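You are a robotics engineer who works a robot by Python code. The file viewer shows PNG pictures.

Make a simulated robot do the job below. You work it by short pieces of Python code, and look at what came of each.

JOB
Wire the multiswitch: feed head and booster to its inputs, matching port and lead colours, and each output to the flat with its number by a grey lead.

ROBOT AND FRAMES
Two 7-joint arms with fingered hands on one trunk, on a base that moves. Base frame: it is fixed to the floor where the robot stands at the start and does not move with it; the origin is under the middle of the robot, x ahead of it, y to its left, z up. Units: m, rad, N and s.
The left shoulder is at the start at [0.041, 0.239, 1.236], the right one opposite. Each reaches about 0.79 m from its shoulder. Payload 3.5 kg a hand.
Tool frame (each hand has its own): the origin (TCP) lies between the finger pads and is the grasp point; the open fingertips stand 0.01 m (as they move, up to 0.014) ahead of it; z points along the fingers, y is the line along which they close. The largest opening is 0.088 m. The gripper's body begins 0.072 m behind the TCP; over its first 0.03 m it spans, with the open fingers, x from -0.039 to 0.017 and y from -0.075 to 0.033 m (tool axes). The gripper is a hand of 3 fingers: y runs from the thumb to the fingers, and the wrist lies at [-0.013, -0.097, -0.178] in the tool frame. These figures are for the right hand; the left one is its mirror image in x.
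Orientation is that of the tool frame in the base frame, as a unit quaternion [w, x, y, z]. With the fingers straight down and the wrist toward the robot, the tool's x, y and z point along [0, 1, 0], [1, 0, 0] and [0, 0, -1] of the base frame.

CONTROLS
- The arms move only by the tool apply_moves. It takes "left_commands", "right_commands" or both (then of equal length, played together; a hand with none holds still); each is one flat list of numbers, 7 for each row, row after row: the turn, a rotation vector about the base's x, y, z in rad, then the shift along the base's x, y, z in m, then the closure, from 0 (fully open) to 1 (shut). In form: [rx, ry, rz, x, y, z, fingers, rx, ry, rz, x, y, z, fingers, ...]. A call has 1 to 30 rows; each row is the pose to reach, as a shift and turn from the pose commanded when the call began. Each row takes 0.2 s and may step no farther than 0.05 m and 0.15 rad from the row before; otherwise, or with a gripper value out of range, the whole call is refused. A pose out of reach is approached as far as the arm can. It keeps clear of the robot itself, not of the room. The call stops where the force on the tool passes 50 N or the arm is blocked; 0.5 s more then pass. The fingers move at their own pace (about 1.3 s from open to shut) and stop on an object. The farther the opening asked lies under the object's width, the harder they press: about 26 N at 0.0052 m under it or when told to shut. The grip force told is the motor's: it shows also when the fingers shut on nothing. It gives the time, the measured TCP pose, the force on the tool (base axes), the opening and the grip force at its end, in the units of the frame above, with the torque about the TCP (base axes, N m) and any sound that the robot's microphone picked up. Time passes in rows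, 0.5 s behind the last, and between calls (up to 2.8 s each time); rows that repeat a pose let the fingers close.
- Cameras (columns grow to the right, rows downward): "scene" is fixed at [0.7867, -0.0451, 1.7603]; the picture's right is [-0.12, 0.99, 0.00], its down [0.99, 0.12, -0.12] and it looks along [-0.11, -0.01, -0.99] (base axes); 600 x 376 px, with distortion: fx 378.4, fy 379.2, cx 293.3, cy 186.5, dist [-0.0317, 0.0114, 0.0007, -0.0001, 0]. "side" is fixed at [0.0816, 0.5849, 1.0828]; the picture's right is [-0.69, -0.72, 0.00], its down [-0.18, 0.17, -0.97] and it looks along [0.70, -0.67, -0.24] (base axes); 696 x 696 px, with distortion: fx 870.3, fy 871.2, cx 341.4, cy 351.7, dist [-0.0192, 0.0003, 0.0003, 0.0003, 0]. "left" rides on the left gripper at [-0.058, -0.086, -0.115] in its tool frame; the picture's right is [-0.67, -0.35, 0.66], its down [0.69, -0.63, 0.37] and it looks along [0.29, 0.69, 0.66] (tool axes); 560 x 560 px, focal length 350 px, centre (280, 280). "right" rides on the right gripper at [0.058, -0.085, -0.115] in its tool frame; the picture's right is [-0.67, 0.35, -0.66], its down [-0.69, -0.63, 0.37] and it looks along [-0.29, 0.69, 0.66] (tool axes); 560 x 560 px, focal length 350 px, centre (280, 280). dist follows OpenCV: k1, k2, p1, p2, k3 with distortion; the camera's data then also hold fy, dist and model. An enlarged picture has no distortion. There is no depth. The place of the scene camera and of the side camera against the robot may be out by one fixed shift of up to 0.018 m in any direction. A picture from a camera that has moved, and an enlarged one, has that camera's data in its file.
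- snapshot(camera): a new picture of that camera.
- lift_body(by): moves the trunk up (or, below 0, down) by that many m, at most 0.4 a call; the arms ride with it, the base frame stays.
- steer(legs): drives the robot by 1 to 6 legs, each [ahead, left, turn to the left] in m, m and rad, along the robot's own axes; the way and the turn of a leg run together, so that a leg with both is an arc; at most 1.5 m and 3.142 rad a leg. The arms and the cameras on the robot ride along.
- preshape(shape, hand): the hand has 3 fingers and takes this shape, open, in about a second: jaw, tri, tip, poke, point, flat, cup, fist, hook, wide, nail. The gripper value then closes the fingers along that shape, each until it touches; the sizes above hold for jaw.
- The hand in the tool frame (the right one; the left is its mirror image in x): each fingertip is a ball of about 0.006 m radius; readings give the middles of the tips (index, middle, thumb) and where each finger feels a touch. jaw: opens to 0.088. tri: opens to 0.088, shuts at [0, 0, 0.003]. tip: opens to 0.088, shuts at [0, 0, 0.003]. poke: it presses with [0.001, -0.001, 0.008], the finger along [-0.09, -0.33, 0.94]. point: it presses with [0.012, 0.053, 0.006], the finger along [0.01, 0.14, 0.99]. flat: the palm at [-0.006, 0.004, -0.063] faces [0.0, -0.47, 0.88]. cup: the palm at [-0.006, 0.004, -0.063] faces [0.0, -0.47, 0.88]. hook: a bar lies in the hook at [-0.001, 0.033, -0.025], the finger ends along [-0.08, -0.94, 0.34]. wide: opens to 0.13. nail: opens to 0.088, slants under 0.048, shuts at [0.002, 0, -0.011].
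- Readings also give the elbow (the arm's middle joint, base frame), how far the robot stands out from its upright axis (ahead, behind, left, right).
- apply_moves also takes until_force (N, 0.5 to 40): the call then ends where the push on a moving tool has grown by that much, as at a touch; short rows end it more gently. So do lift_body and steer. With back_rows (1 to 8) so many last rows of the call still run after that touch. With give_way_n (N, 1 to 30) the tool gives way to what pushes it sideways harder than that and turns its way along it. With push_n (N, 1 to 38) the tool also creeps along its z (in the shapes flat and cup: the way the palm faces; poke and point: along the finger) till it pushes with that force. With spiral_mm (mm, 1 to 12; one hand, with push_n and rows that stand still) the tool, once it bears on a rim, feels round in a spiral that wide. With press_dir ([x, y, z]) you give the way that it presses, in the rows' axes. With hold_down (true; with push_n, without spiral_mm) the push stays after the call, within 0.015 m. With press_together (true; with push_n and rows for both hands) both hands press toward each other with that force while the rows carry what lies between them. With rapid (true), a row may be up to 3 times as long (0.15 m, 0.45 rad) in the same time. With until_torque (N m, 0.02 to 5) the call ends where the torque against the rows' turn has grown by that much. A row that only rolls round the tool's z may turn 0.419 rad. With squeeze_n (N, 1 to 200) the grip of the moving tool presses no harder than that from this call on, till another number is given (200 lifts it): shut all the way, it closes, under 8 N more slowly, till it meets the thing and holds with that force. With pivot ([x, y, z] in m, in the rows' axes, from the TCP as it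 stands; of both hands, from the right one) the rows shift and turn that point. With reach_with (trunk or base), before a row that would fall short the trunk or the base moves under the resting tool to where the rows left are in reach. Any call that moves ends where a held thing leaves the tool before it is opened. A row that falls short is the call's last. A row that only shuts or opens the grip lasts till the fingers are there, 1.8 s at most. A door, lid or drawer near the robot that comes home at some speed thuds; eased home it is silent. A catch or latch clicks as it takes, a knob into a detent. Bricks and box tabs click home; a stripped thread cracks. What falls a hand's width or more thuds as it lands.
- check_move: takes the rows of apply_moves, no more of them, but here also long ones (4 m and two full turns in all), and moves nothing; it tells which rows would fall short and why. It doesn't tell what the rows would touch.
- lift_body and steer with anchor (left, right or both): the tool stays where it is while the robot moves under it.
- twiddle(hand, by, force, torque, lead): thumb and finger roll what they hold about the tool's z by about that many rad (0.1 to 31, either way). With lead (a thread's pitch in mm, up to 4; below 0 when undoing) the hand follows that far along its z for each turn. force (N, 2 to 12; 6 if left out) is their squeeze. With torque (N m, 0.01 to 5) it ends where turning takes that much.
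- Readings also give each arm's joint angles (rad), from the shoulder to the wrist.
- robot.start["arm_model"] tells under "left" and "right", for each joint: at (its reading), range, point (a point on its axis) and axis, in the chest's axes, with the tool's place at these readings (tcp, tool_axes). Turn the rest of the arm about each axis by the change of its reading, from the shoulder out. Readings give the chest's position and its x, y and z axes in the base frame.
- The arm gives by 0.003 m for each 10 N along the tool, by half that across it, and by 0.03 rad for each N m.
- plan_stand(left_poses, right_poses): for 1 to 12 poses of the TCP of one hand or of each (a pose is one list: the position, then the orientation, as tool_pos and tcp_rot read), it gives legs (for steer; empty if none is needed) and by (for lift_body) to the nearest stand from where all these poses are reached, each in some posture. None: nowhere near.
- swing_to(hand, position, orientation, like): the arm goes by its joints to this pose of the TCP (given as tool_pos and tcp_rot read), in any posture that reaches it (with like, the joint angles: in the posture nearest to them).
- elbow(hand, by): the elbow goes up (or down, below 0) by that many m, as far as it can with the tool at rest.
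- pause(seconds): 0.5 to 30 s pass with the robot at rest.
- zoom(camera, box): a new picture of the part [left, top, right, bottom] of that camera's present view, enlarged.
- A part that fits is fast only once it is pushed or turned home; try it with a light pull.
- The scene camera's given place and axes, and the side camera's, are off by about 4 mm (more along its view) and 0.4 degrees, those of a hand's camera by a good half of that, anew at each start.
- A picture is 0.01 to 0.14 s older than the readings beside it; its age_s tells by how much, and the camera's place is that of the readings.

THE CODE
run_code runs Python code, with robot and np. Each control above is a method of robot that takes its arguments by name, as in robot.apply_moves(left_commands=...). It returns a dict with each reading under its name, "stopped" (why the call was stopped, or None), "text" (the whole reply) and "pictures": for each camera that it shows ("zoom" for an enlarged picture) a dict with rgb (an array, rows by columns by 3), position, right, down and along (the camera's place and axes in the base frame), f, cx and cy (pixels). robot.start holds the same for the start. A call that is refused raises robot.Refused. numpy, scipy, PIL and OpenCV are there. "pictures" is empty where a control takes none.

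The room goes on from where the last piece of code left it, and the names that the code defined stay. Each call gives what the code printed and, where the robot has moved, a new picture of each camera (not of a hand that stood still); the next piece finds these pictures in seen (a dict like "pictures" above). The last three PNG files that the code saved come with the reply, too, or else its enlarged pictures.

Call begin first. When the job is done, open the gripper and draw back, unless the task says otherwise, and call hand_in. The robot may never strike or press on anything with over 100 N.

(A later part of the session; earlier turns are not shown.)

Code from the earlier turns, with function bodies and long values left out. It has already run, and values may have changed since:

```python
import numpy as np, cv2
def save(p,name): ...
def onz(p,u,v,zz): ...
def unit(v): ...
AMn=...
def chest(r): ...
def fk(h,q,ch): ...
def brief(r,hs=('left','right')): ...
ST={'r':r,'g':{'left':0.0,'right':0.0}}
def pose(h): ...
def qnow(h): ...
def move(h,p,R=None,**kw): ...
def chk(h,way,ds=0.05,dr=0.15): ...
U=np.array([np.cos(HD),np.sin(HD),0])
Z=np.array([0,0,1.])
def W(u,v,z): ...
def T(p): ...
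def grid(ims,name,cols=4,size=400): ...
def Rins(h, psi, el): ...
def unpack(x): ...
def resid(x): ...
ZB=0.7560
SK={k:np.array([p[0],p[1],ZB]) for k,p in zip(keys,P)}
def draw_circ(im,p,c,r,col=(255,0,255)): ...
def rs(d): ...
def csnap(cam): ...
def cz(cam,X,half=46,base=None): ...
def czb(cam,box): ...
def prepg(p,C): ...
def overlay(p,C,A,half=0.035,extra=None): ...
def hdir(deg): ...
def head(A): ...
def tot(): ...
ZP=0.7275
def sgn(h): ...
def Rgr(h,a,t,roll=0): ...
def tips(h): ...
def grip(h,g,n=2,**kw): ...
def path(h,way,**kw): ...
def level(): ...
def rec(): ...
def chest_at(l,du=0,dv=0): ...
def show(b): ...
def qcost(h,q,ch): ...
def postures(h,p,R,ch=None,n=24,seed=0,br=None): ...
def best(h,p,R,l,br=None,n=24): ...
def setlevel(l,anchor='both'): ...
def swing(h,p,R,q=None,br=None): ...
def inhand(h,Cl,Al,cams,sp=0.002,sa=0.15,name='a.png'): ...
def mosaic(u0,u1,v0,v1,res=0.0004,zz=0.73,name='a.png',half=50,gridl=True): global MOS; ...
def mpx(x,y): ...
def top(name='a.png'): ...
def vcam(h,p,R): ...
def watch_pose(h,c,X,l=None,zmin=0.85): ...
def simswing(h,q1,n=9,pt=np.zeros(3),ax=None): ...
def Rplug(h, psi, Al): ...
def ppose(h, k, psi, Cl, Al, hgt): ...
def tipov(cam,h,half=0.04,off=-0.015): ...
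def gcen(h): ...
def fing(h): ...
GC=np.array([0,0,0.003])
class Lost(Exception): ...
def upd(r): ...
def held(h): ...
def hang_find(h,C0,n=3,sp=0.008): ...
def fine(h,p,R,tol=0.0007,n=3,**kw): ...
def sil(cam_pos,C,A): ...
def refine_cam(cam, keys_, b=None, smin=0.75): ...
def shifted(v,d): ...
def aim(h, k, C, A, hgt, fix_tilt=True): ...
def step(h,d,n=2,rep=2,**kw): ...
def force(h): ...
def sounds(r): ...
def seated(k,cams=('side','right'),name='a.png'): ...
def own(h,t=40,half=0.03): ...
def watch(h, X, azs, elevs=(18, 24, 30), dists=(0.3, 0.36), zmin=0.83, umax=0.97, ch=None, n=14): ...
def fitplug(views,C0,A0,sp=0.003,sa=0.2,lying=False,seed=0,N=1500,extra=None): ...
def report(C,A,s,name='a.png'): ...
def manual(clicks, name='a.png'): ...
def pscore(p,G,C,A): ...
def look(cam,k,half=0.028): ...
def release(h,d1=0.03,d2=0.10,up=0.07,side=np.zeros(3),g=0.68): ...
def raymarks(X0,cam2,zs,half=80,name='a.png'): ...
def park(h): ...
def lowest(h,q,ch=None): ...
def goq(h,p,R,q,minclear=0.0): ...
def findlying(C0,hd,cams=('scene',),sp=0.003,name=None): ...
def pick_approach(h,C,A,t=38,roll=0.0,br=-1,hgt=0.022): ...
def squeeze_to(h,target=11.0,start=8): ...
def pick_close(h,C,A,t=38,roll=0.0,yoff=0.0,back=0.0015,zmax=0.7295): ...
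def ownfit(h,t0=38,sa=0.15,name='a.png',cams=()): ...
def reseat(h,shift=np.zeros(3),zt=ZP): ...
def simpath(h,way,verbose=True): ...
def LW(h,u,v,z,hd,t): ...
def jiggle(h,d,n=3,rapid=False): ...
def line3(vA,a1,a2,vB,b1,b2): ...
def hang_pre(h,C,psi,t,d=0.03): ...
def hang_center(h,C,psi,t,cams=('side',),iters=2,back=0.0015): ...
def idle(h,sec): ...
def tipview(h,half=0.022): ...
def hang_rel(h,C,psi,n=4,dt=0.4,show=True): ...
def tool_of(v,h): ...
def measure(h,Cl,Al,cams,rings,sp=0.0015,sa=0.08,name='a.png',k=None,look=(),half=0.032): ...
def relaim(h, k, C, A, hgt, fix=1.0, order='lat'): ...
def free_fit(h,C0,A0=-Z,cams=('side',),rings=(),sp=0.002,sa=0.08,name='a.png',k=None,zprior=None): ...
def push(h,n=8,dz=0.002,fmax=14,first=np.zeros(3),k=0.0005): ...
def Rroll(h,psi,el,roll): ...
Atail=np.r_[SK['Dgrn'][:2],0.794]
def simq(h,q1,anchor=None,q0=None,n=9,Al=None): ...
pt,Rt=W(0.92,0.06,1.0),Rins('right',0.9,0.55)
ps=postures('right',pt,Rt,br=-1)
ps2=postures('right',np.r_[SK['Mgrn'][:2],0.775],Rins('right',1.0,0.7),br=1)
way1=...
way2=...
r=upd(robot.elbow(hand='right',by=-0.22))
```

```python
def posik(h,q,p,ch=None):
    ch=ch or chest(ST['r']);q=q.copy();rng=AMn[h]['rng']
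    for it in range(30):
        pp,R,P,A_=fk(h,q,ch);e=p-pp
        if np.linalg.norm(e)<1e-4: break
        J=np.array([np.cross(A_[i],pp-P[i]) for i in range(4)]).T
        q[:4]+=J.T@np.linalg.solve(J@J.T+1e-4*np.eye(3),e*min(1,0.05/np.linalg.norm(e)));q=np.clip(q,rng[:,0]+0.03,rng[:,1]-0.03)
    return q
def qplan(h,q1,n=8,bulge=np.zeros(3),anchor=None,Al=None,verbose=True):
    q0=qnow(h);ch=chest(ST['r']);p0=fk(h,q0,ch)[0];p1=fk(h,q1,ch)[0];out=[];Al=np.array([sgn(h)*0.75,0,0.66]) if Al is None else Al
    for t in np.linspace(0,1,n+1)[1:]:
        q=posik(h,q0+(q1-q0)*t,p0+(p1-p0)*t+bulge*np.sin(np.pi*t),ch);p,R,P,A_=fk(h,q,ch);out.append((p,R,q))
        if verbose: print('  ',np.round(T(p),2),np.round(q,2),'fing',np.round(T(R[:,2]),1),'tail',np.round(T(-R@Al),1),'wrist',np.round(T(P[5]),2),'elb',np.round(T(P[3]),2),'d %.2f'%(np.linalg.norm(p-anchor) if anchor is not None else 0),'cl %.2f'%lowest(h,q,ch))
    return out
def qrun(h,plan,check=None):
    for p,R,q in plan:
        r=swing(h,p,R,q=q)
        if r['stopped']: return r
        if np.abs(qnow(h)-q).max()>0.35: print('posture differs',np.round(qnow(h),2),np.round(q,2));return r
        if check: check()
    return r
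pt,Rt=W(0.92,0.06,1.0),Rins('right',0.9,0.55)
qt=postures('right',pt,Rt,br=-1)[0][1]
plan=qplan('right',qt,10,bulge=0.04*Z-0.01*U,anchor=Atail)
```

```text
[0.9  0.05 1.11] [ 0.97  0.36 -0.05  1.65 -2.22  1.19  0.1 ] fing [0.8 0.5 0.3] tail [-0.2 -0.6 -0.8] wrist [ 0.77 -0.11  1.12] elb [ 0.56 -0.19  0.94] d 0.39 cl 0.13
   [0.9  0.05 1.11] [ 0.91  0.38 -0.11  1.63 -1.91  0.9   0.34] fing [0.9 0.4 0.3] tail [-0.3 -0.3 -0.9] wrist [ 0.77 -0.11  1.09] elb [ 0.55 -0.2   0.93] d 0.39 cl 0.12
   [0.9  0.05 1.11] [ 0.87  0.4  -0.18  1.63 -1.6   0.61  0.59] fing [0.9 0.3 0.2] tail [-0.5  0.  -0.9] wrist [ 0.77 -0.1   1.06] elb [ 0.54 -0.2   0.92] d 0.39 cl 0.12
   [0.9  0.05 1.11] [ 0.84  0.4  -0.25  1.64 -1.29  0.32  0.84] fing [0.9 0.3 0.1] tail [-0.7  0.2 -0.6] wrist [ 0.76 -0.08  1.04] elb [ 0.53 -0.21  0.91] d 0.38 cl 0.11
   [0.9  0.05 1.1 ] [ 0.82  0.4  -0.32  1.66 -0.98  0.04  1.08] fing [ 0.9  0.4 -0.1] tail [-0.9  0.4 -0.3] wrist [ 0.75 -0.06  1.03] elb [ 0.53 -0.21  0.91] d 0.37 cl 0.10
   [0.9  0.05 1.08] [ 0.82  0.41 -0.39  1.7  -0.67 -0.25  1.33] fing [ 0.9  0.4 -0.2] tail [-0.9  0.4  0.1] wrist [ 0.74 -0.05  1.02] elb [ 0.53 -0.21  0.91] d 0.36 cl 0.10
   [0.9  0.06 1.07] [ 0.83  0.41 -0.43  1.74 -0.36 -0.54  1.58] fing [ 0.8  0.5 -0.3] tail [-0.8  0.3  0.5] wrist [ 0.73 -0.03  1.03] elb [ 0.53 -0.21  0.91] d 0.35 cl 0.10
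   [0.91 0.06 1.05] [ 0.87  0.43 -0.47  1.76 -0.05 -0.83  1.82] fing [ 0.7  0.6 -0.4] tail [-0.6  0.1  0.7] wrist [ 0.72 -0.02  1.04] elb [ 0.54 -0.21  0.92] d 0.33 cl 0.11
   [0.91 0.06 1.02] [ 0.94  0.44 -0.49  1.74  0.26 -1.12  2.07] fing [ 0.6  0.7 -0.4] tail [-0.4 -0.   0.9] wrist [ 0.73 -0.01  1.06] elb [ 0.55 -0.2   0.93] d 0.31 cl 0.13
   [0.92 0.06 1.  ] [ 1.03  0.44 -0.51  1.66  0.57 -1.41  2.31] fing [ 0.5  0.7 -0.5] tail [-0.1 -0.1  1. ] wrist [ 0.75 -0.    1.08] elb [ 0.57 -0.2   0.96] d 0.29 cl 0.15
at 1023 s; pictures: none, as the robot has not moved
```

```python
r=qrun('right',plan,check=lambda:held('right'));fing('right');brief(r,('right',))
```

```text
Traceback (most recent call last):
  File "code144", line 1, in <module>
    r=qrun('right',plan,check=lambda:held('right'));fing('right');brief(r,('right',))
  File "code143", line 17, in qrun
    r=swing(h,p,R,q=q)
  File "code28", line 13, in swing
    r=upd(robot.swing_to(hand=h,position=[float(x) for x in p],orientation=R2q(R),like=[float(x) for x in q]))
  File "code53", line 5, in upd
    if r.get('stopped') and 'left the tool' in r['stopped']: raise Lost(r['stopped'])
                                                             ^^^^^^^^^^^^^^^^^^^^^^^^
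Lost: stopped (right hand): the held thing left the tool; the commanded pose is now the measured one
at 1026 s; pictures: scene, right, side
```

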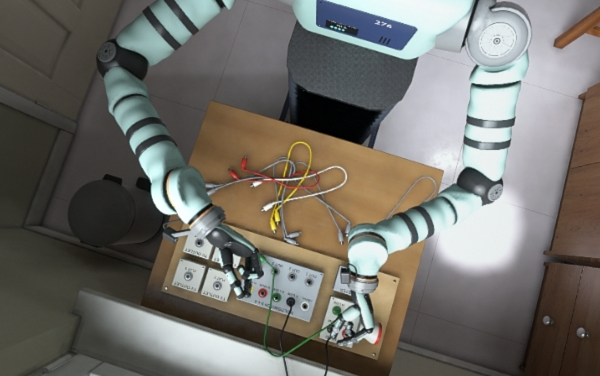

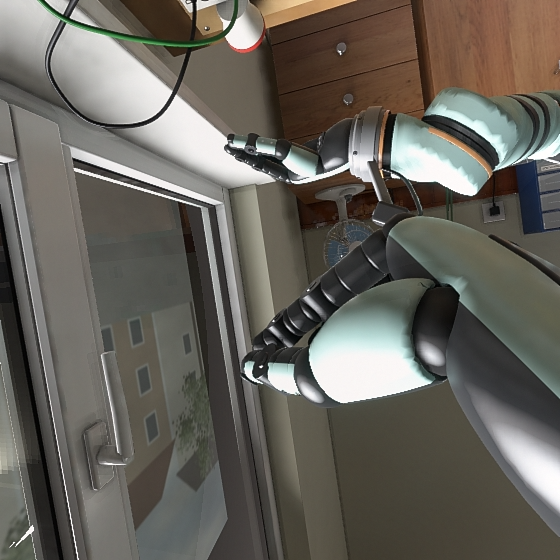

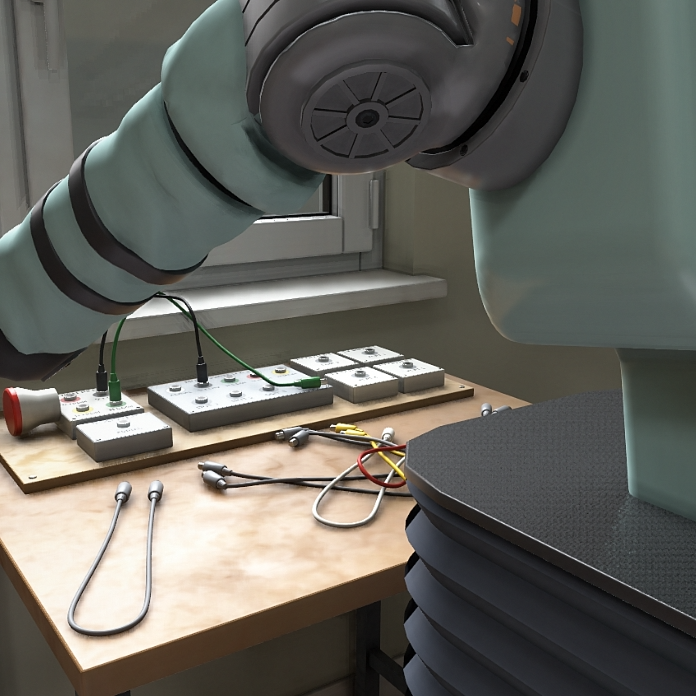

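```python
print(ST['r']['text'][:600])
grip('right',0.62,4,squeeze_n=11)
r=swing('right',pt,Rt,q=qt)
r=move('right',W(0.80,-0.10,0.95),Rins('right',0.9,0.75))
p,R=pose('left');r=path('left',[(p-0.06*R[:,2]+0.01*Z,R),(W(0.80,0.36,0.96),Rins('left',-1.0,0.7))]);grip('left',0.62,3,squeeze_n=11)
print(sounds(r))
v=cz('scene',W(0.93,0.10,0.76),110);save(v,'a.png')
v=cz('side',W(0.93,0.10,0.78),170);save(v,'b.png')
```

```text
clock: 1026.1
left_tool_pos: [0.9874, 0.0732, 0.9549]
left_tcp_rot: [0.555, 0.269, 0.763, -0.195]
left_wrist_force: [-0.6, 0.6, 0.2]
left_wrist_torque: [-0.03, 0.02, 0.02]
left_gripper_width: 0.002
left_finger_force: 0.0
left_shape: tip
left_fingertips: [[-0.001, 0.0075, 0.0045], [0.0066, -0.0028, -0.0387], [0.0001, -0.0094, 0.003]]
left_joint angles: [0.991, 0.581, -0.721, 1.559, 0.152, -1.351, 2.971]
left_elbow: [0.6294, 0.3406, 0.9557]
right_tool_pos: [0.8904, -0.1128, 1.1145]
right_tcp_rot: [0.798, -0.267, 0.53, -0.107]
right_wrist_force: [-0.9, -0.5, 0.7]
right_wrist_torque: [0.02, 0.03, 
[]
at 1037 s; pictures: scene, right, left, side, a.png, b.png
```

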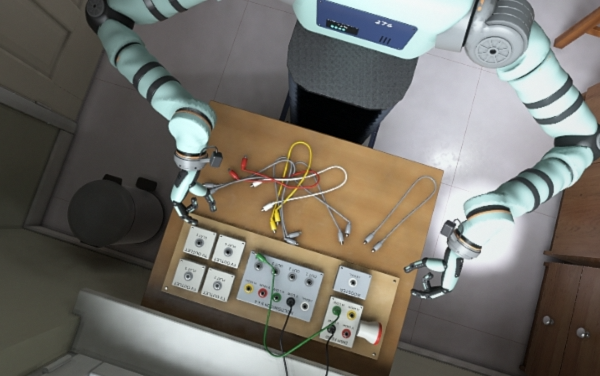

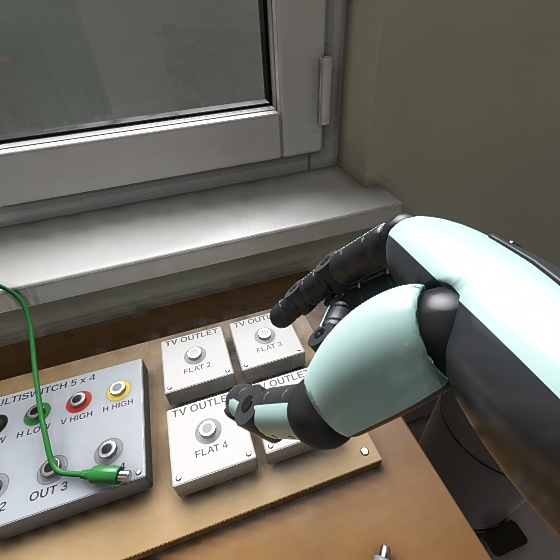

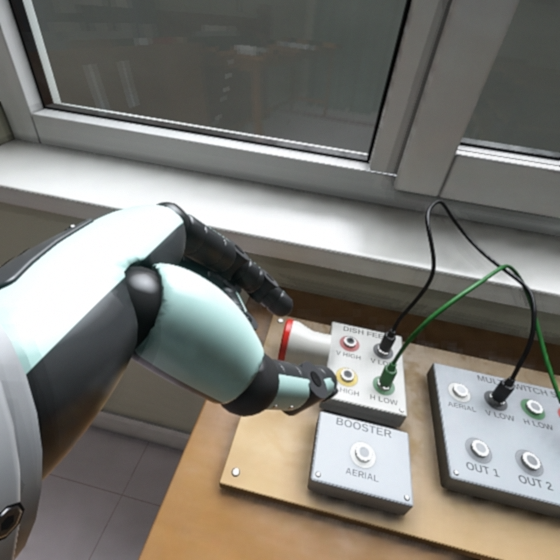

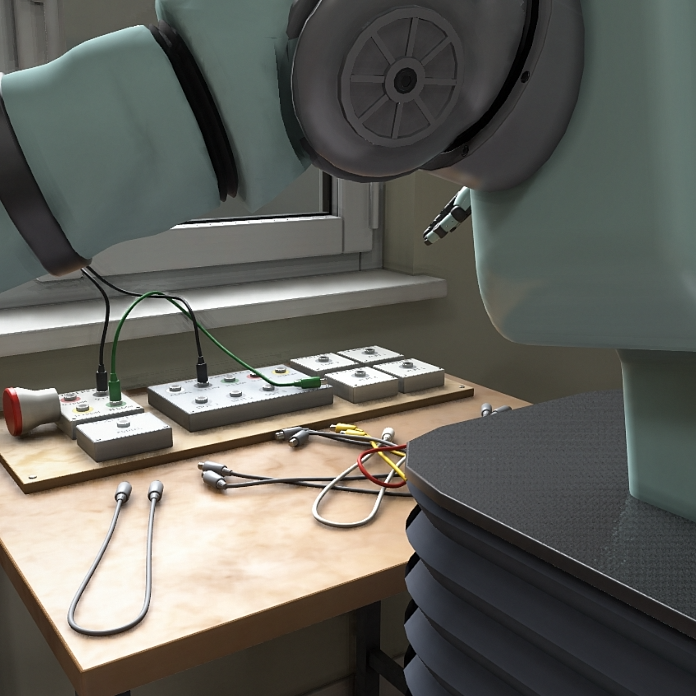

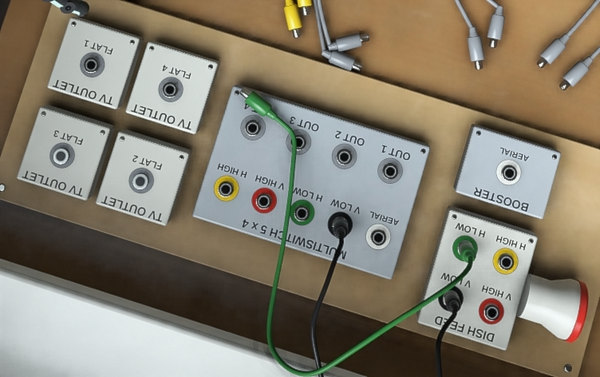

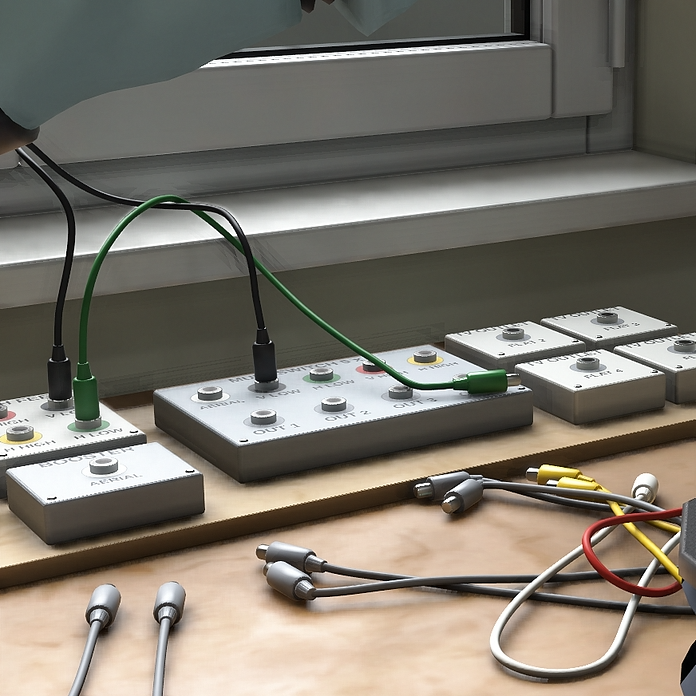

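```python
vs=csnap('scene');C0=onz(vs,259,257,ZB+0.007);print(T(C0))
vw=[cz('scene',C0,50),cz('side',C0,58),cz('right',C0,50)]
C,A,s=fitplug(vw,C0,hdir(-115),sp=0.003,sa=0.15);print(T(C),T(A),head(A),s)
grid([overlay(v,C,A,0.035) for v in vw],'a.png',3,450)
CB,AB=C,A
for h in ('right','left'):
  for l in (-0.12,-0.18):
    for t,roll in ((38,0),(30,0),(30,0.3),(30,-0.3)):
        Rg=Rgr(h,A,np.radians(t),roll)
        print(h,l,t,roll,show(best(h,C-Rg@GC,Rg,l,n=16)))
```

```text
[0.8678 0.033  0.763 ]
[0.8676 0.036  0.7607] [-0.3896 -0.9182  0.071 ] -112.99151962948788 [0.48, 0.56, 0.72]
right -0.12 38 0 none
right -0.12 30 0 0.36 q=[ 1.5   0.   -1.46  0.47  1.27 -1.77  1.73] elbow=[ 0.6  -0.02  1.02]
right -0.12 30 0.3 0.22 q=[ 1.41  0.02 -1.45  0.66  1.   -1.95  2.08] elbow=[ 0.59 -0.03  1.  ]
right -0.12 30 -0.3 none
right -0.18 38 0 0.08 q=[ 1.64  0.14 -1.4   0.78  1.48 -2.23  1.96] elbow=[ 0.64 -0.05  0.98]
right -0.18 30 0 0.05 q=[ 1.61  0.26 -1.37  0.99  1.48 -2.2   2.06] elbow=[ 0.65 -0.08  0.98]
right -0.18 30 0.3 0.09 q=[ 1.61  0.25 -1.51  1.1   1.39 -2.33  2.39] elbow=[ 0.65 -0.08  0.98]
right -0.18 30 -0.3 0.05 q=[ 1.54  0.14 -0.92  0.7   1.32 -2.24  1.69] elbow=[ 0.64 -0.06  0.97]
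left -0.12 38 0 none
left -0.12 30 0 none
left -0.12 30 0.3 none
left -0.12 30 -0.3 none
left -0.18 38 0 none
left -0.18 30 0 none
left -0.18 30 0.3 none
left -0.18 30 -0.3 none
at 1037 s; pictures: a.png
```

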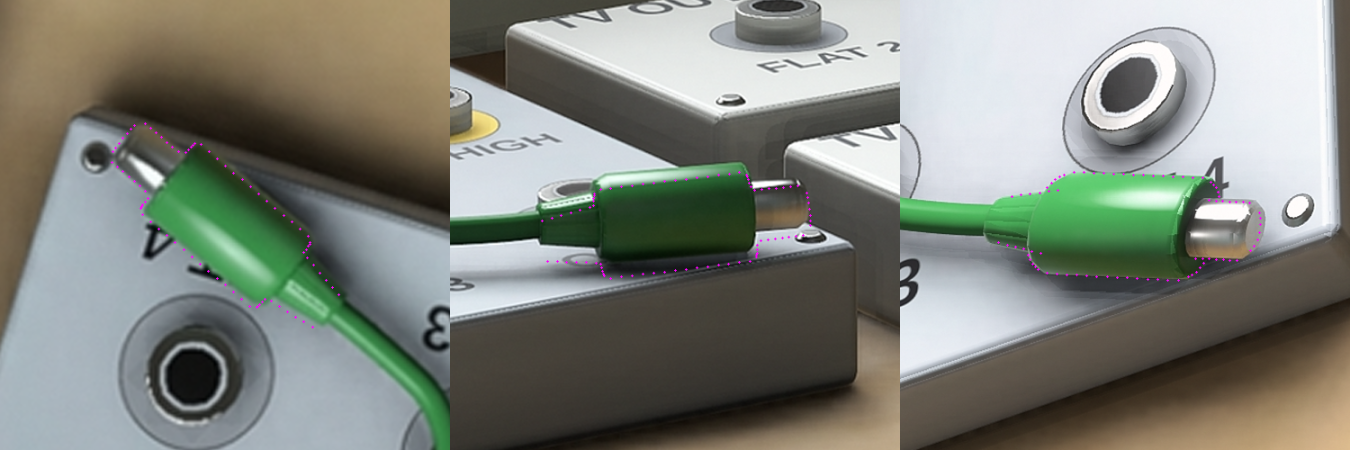

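```python
move('right',W(0.80,-0.10,1.0));move('left',W(0.80,0.36,1.01))
r=upd(robot.lift_body(by=float(-0.185-level())*0.93));print(level());brief(r,('left','right'))
CB=np.r_[CB[:2],ZB+0.007];AB=hdir(-113)
Rg=Rgr('right',AB,np.radians(38));pg=CB-Rg@GC
ps=postures('right',pg+0.05*Z,Rg,br=-1)
for b_ in ps[:3]: print(show(b_))
way=[(W(0.85,0.0,0.90),Rgr('right',AB,np.radians(-30))),(W(0.86,0.03,0.86),Rgr('right',AB,np.radians(5))),(pg+0.05*Z,Rg),(pg,Rg)]
simpath('right',way);print(chk('right',way)['text'][:300])
```

```text
-0.1877000000000002
stopped: None | base [0.2591, 0.0597, -0.177] chest [0.3152, 0.0521, 1.0453] out [0.585, 0.243, 0.594, 0.567]
  left [0.85, 0.2082, 0.9462] [0.35, 0.505, 0.754, -0.232] F [-0.2, 0.2, 0.3] w 0.0312 0.0 elbow [0.5499, 0.5399, 0.9857] q [0.606, 1.375, -0.141, 2.276, 1.168, -1.216, 2.25]
  right [0.7673, -0.2443, 0.9364] [-0.14, 0.857, 0.324, 0.375] F [0.1, -0.7, 0.1] w 0.0321 0.1 elbow [0.4175, -0.473, 0.9707] q [0.843, 1.246, -0.368, 2.337, 1.129, -1.574, 2.545]
0.09 q=[ 1.88  0.25 -1.67  0.94  1.86 -2.22  2.05] elbow=[ 0.66 -0.06  1.04]
0.20 q=[ 1.73  0.24 -1.36  0.95  1.69 -2.45  2.1 ] elbow=[ 0.65 -0.07  1.01]
0.71 q=[ 1.57  0.17 -1.01  0.94  1.43 -2.67  2.1 ] elbow=[ 0.64 -0.06  0.96]
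   [0.85 0.   0.9 ] [ 1.23  0.9  -0.71  1.98  1.24 -1.73  2.23] err 0.0 clear 0.093 elbow [ 0.6  -0.3   0.96]
   [0.86 0.03 0.86] [ 1.56  0.61 -1.04  1.57  1.55 -2.27  2.3 ] err 0.0 clear 0.053 elbow [ 0.65 -0.19  1.  ]
   [0.87 0.04 0.82] [ 1.69  0.23 -1.27  0.94  1.63 -2.52  2.11] err 0.0001 clear 0.008 elbow [ 0.65 -0.07  1.  ]
   [0.87 0.04 0.77] [ 1.62  0.17 -1.31  0.84  1.46 -2.34  2.01] err 0.0 clear -0.042 elbow [ 0.64 -0.05  0.97]
every row is in reach
right fingertips at the last pose, as now bent (base frame): [[0.88, -0.134, 0.761], [0.87, -0.102, 0.799], [0.843, -0.108, 0.762]]
at 1040 s; pictures: scene, right, left, side
```

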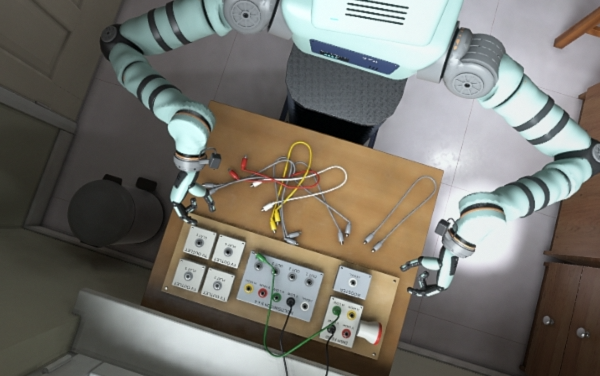

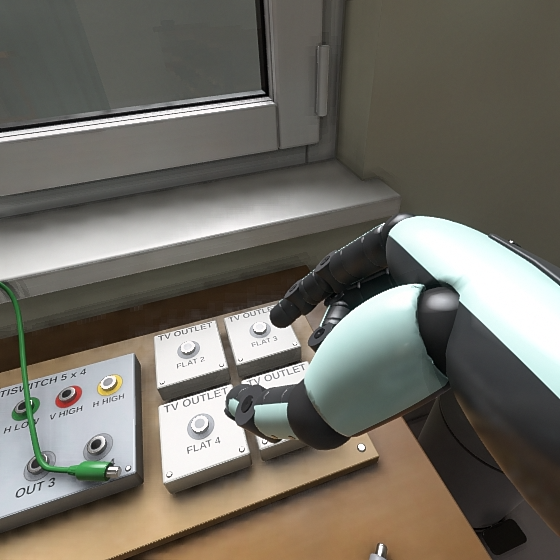

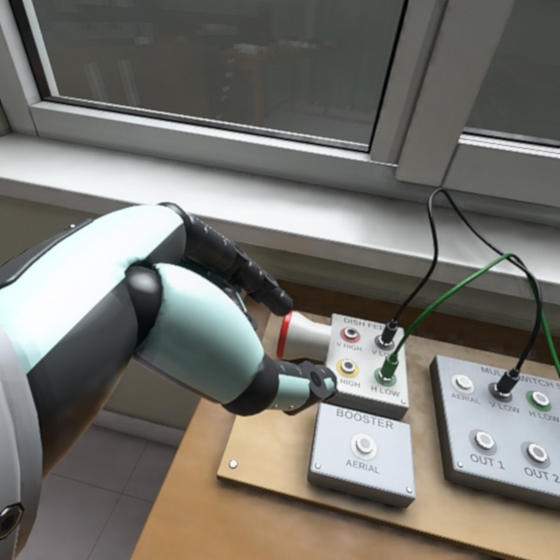

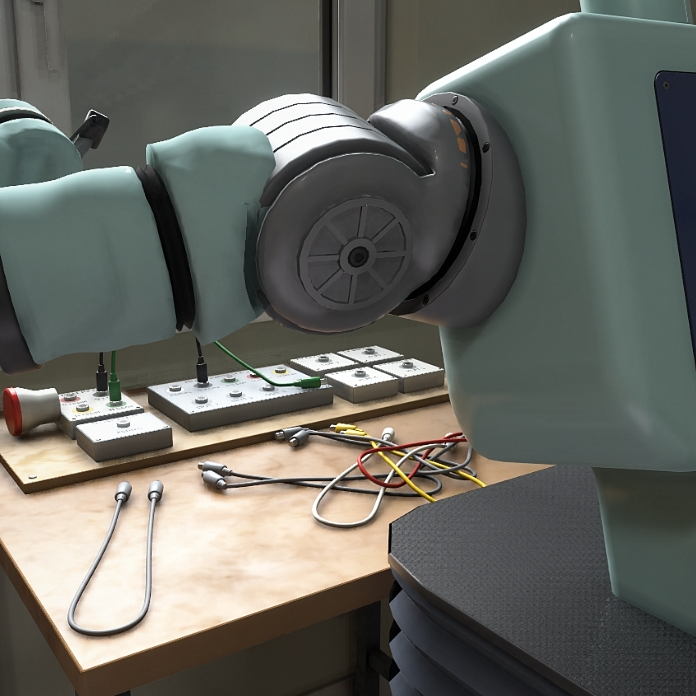

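```python
grip('right',0.74,2)
r=path('right',way[:3]+[(pg+0.02*Z,Rg)],ds=0.015,dr=0.09);brief(r,('right',));upd(robot.pause(seconds=0.5))
def lying_rel(h,C,A,zc=ZP,cams=(),name='a.png'):
    vw=[cz(h,C,70)];p,R=tool_of(vw[0],h);vw+=[cz(c,C,58) for c in cams]
    C2,A2,s=fitplug(vw,np.r_[C[:2],zc],A,lying=True,sp=0.002,sa=0.1)
    g=p+R@GC;a=unit(A2*[1,1,0]);y=np.cross(Z,a);y*=np.sign(y@R[:,1]);off=C2-g
    print('  plug',T(C2),'head %.1f'%head(A2),s,'| along %.1f, toward index %.1f, below %.1f'%(off@a*1000,off@y*1000,-off[2]*1000),'yaw err %.1f'%np.degrees(np.arcsin(a@R[:,1])))
    if name: grid([overlay(v,C2,A2,0.04,p+np.array(ST['r'][h+'_fingertips'])@R.T) for v in vw],name,len(vw),500)
    return C2,A2,off,a,y
C2,A2,off,a,y=lying_rel('right',CB,AB,ZB+0.007,cams=('side',))
```

```text
stopped: None | base [0.259, 0.0597, -0.177] chest [0.3162, 0.0545, 1.0447] out [0.674, 0.242, 0.595, 0.304]
  right [0.8609, -0.1176, 0.7851] [0.155, 0.831, 0.451, -0.286] F [-0.2, 0.2, -0.5] w 0.0244 0.1 elbow [0.6252, -0.1821, 0.9799] q [1.642, 0.211, -1.288, 0.932, 1.553, -2.445, 2.084]
  plug [0.865  0.0379 0.7636] head -111.2 [0.53, 0.63] | along -0.5, toward index -0.3, below 16.5 yaw err 1.8
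at 1048 s; pictures: scene, right, side, a.png
```

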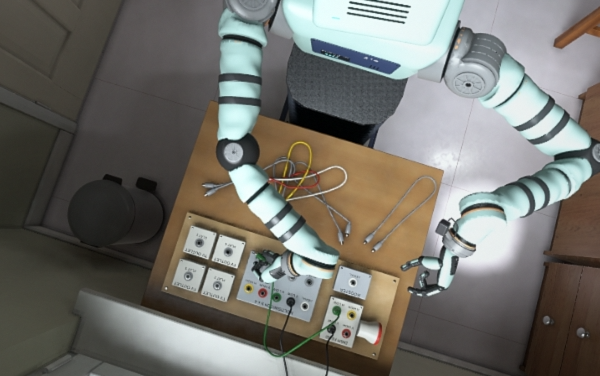

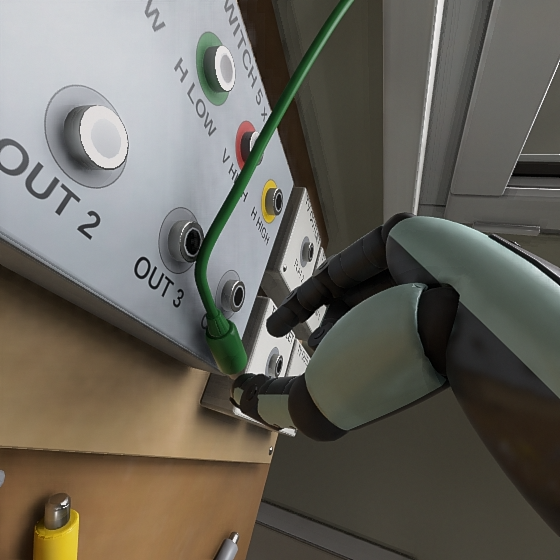

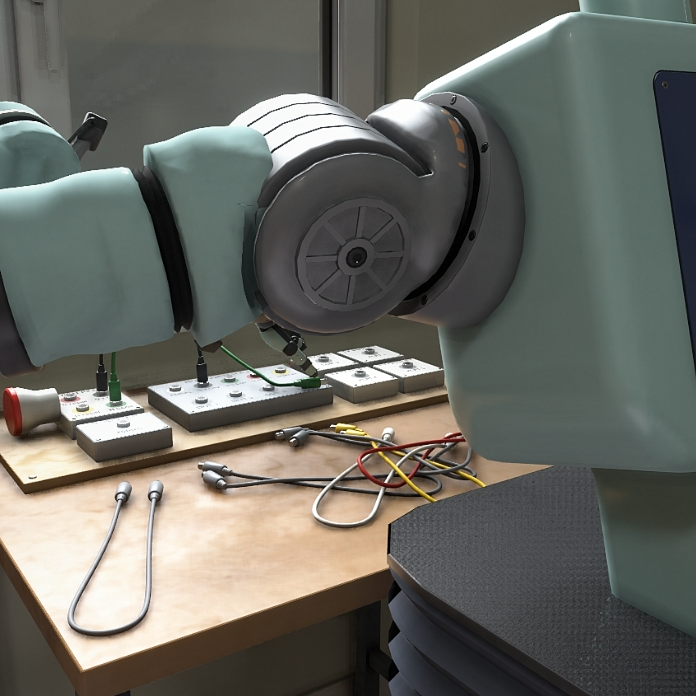

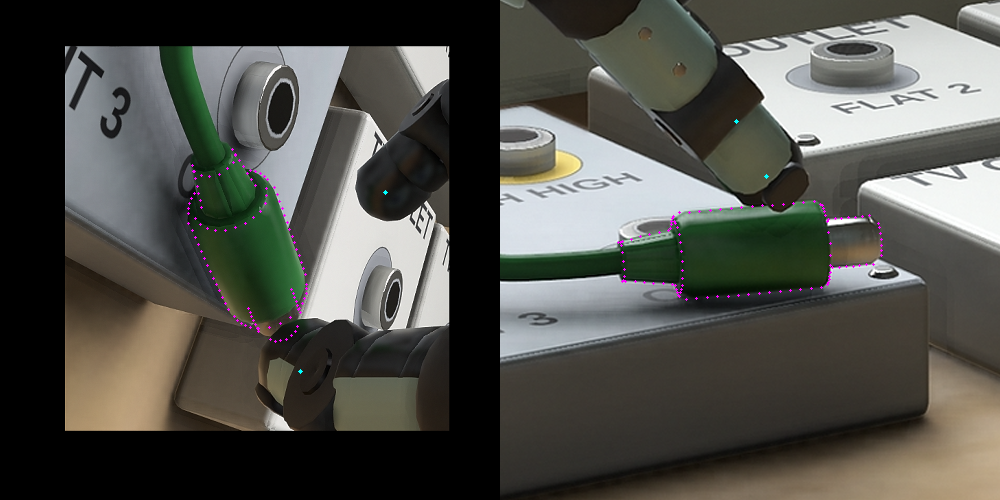

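```python
step('right',(off@a-0.0015)*a+(off@y-0.0022)*y-0.006*Z,n=3)
cmd=[]
for i in range(1,9): cmd+=[0,0,0,0,0,float(-0.013*i/8),ST['g']['right']]
r=upd(robot.apply_moves(right_commands=cmd,until_force=2.0));print(r['stopped']);fing('right');print(T(tips('right')[0]),T(tips('right')[2]))
upd(robot.pause(seconds=0.5))
C2,A2,off,a,y=lying_rel('right',C2,A2,ZB+0.007,cams=('side',))
```

```text
stopped in row 8 (right hand): the force on the tool changed by as much as was asked; the commanded pose now lies on the row's line, as far along as the tool got
  t 1051.4 w 0.022 f 0.1 tips [[0.0003, 0.0156, 0.0051], [0.0, -0.0182, 0.002]] touch [[0.0032, 0.0195, 0.0083], None, None] F [-1.4, 0.3, 0.6]
[0.8796 0.0329 0.7654] [0.8491 0.0476 0.768 ]
  plug [0.8667 0.0368 0.7627] head -114.0 [0.54, 0.51] | along 3.2, toward index 2.8, below 1.2 yaw err -1.1
at 1052 s; pictures: scene, right, side, a.png
```

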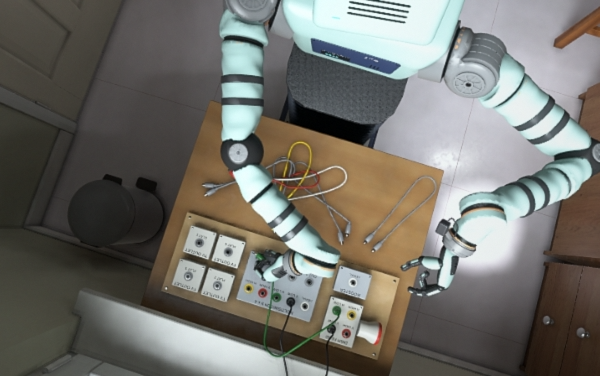

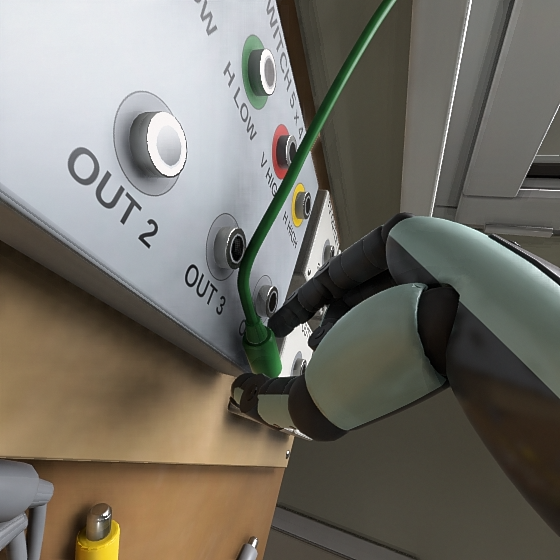

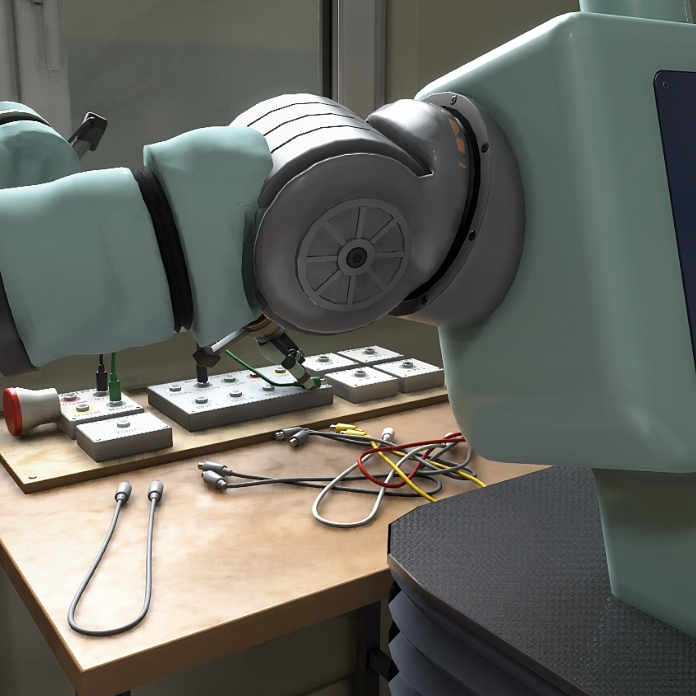

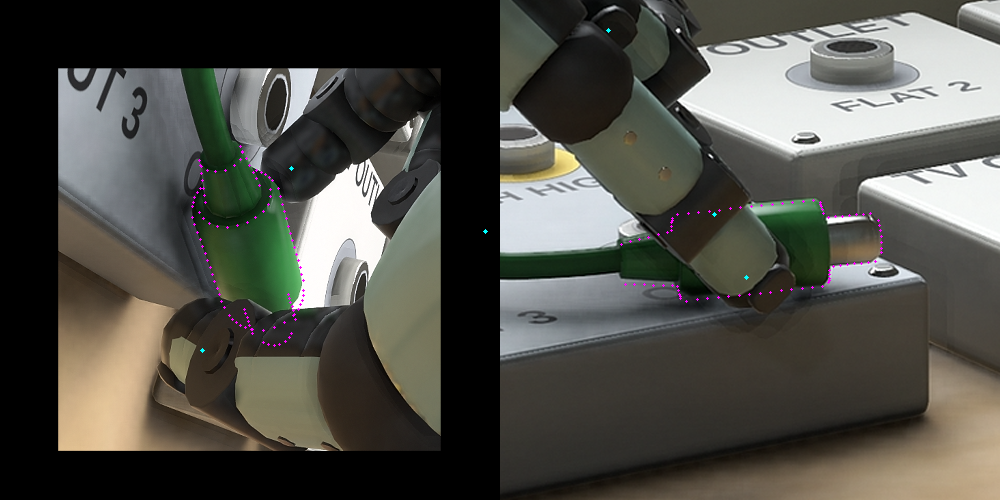

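```python
step('right',0.0012*a)
grip('right',0.80,3)
cmd=[]
for i in range(1,5): cmd+=[0,0,0,0,0,float(-0.003*i/4),ST['g']['right']]
r=upd(robot.apply_moves(right_commands=cmd,until_force=1.5));print(r['stopped']);fing('right')
upd(robot.pause(seconds=0.5))
C2,A2,off,a,y=lying_rel('right',C2,A2,ZB+0.007,cams=('side',))
```

```text
None
  t 1055.4 w 0.0156 f 0.0 tips [[-0.0003, 0.0139, 0.0044], [0.0003, -0.0157, 0.003]] touch [[0.0036, 0.0198, 0.0043], None, None] F [-0.2, 0.2, 0.2]
  plug [0.8648 0.0375 0.7631] head -114.9 [0.46, 0.49] | along 0.7, toward index 0.6, below -0.0 yaw err -1.9
at 1056 s; pictures: scene, right, side, a.png
```

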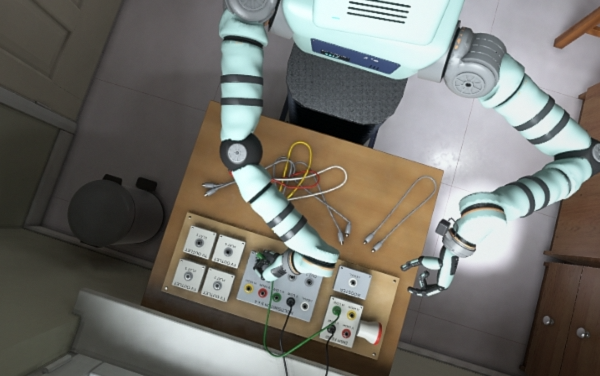

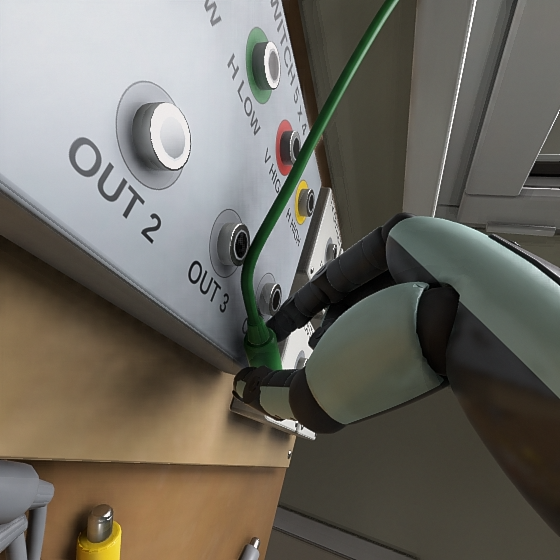

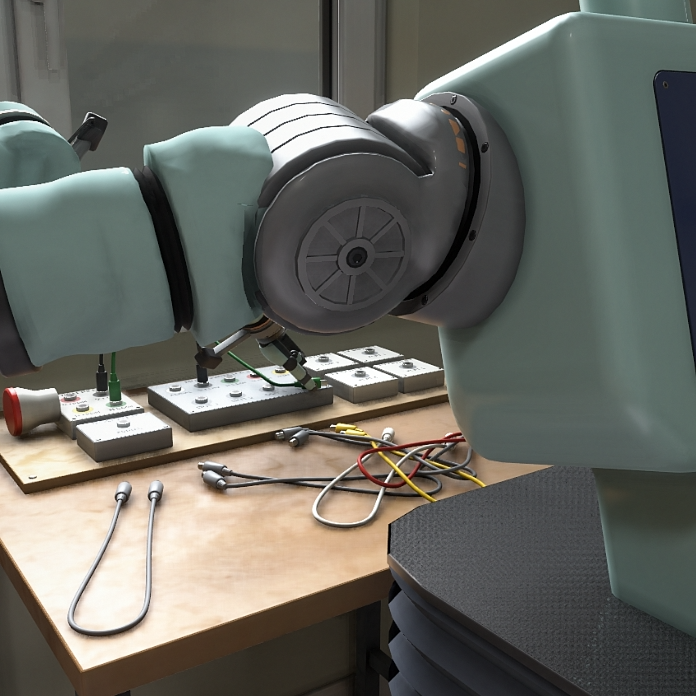

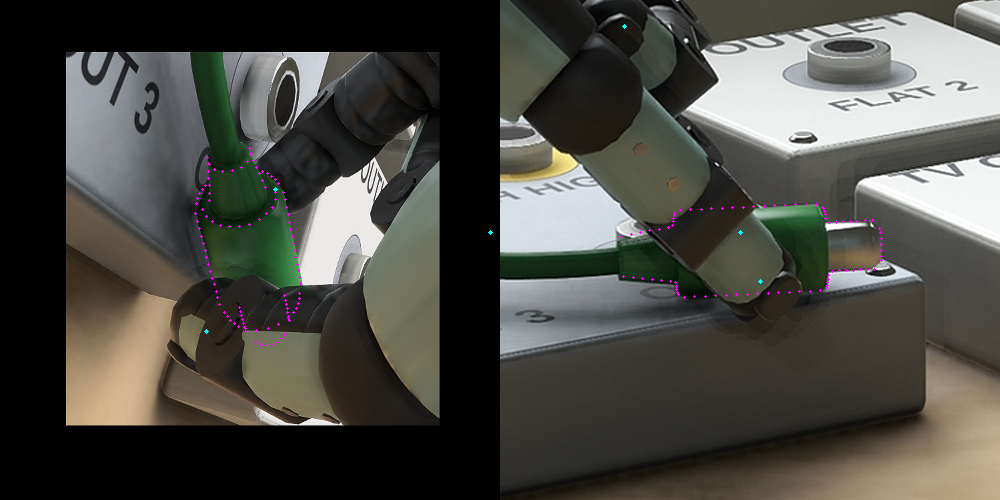

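```python
step('right',-0.0008*a)
r=grip('right',1.0,6,squeeze_n=7);fing('right');held('right')
step('right',0.006*Z,n=3);fing('right');held('right')
Cl,Al,C,A=ownfit('right',38,cams=('side',))
```

```text
t 1058.8 w 0.0085 f 3.1 tips [[0.0008, 0.0108, 0.0041], [0.0003, -0.0123, 0.0021]] touch [[0.0013, 0.0074, 0.0048], None, [0.0017, -0.0065, 0.0015]] F [-0.26, -0.85, 1.6]
  t 1060.0 w 0.0086 f 3.0 tips [[0.0008, 0.0108, 0.0041], [0.0003, -0.0123, 0.0021]] touch [[0.0003, 0.007, 0.0037], None, [0.001, -0.0072, 0.002]] F [0.37, -0.05, -0.13]
  Cl [-0.0009 -0.0006  0.0018] Al [-0.8177 -0.0031  0.5756] tilt 35.1 axis [-0.3922 -0.9186  0.048 ] [0.82, 0.49]
  rel. to GC: outward -1.5 mm, toward pin 0.1 mm
at 1060 s; pictures: scene, right, side, a.png
```

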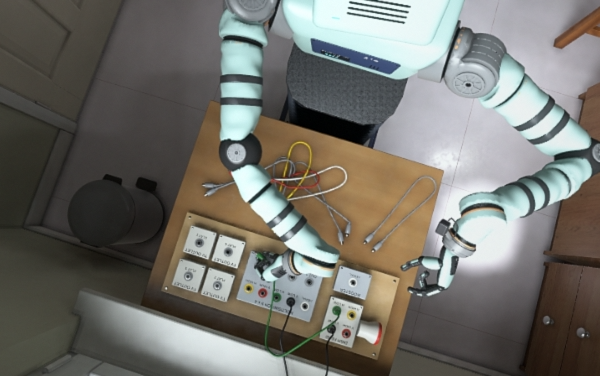

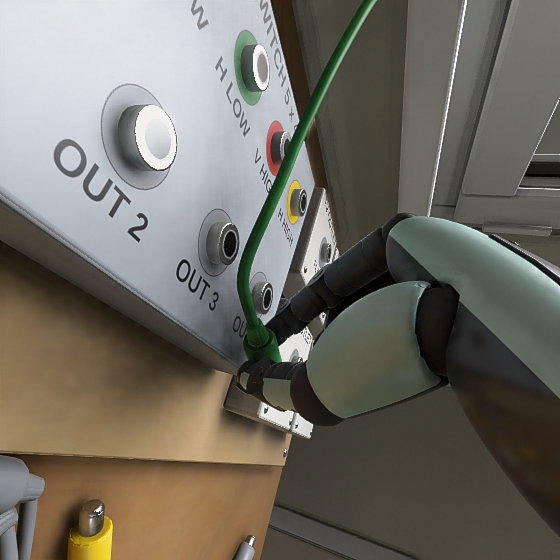

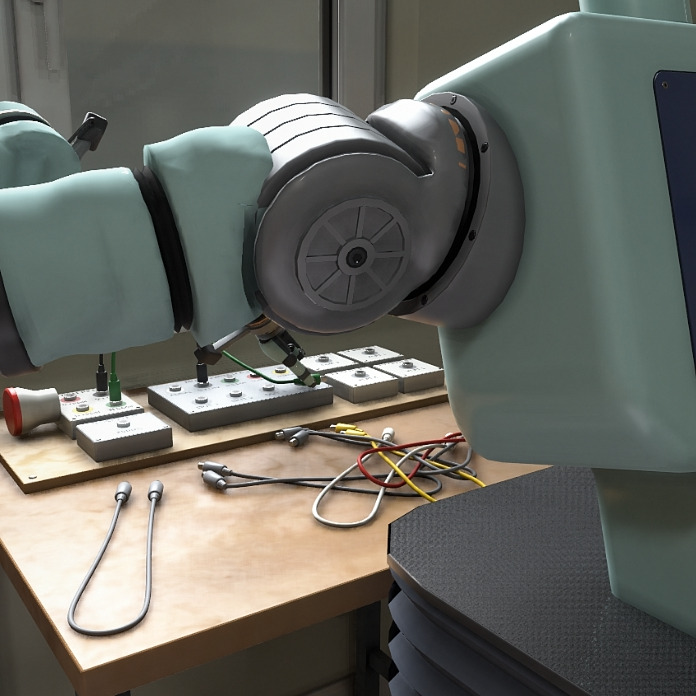

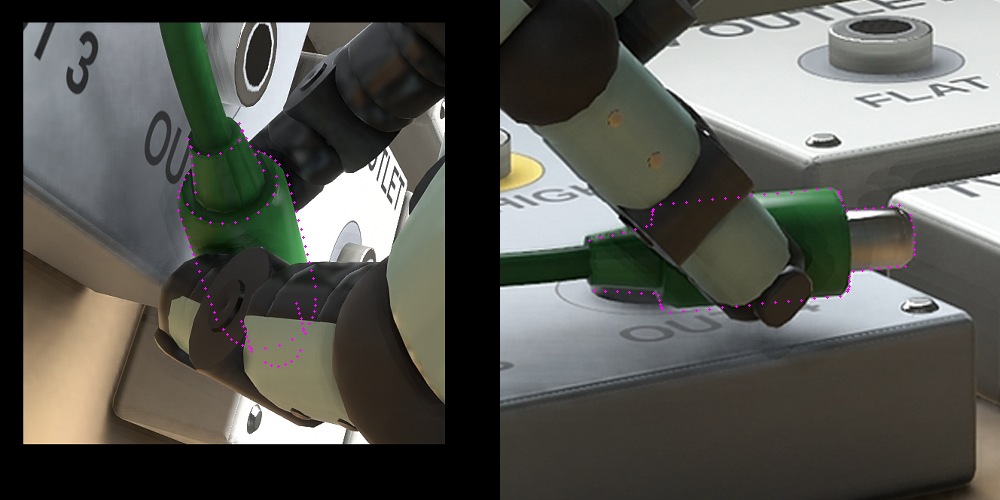

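```python
r=grip('right',1.0,4,squeeze_n=16);fing('right')
ClB,AlB=Cl.copy(),Al.copy()
way=[(W(0.868,0.04,0.785),Rgr('right',AB,np.radians(30))),(W(0.885,0.05,0.80),Rgr('right',AB,np.radians(5))),(W(0.905,0.065,0.81),Rgr('right',hdir(-116),np.radians(-22)))]
r=path('right',way,ds=0.008,dr=0.06);fing('right');held('right')
Cl,Al,C,A=ownfit('right',35,cams=('side',))
```

```text
t 1061.2 w 0.0063 f 7.4 tips [[0.0011, 0.0111, 0.0045], [0.0004, -0.0096, 0.0016]] touch [[0.0012, 0.0064, 0.0038], None, [0.001, -0.0055, 0.002]] F [0.0, -0.02, -0.17]
  t 1066.2 w 0.0064 f 7.3 tips [[0.0011, 0.0111, 0.0045], [0.0027, -0.0101, 0.002]] touch [[0.0002, 0.0071, 0.0042], None, [0.0017, -0.0061, 0.0028]] F [-0.2, 0.2, -0.6]
  Cl [0.0002 0.0016 0.0042] Al [-0.7803 -0.0033  0.6254] tilt 38.7 axis [-0.2189 -0.4387 -0.8716] [0.73, 0.38]
  rel. to GC: outward 1.1 mm, toward pin 0.6 mm
at 1066 s; pictures: scene, right, side, a.png
```

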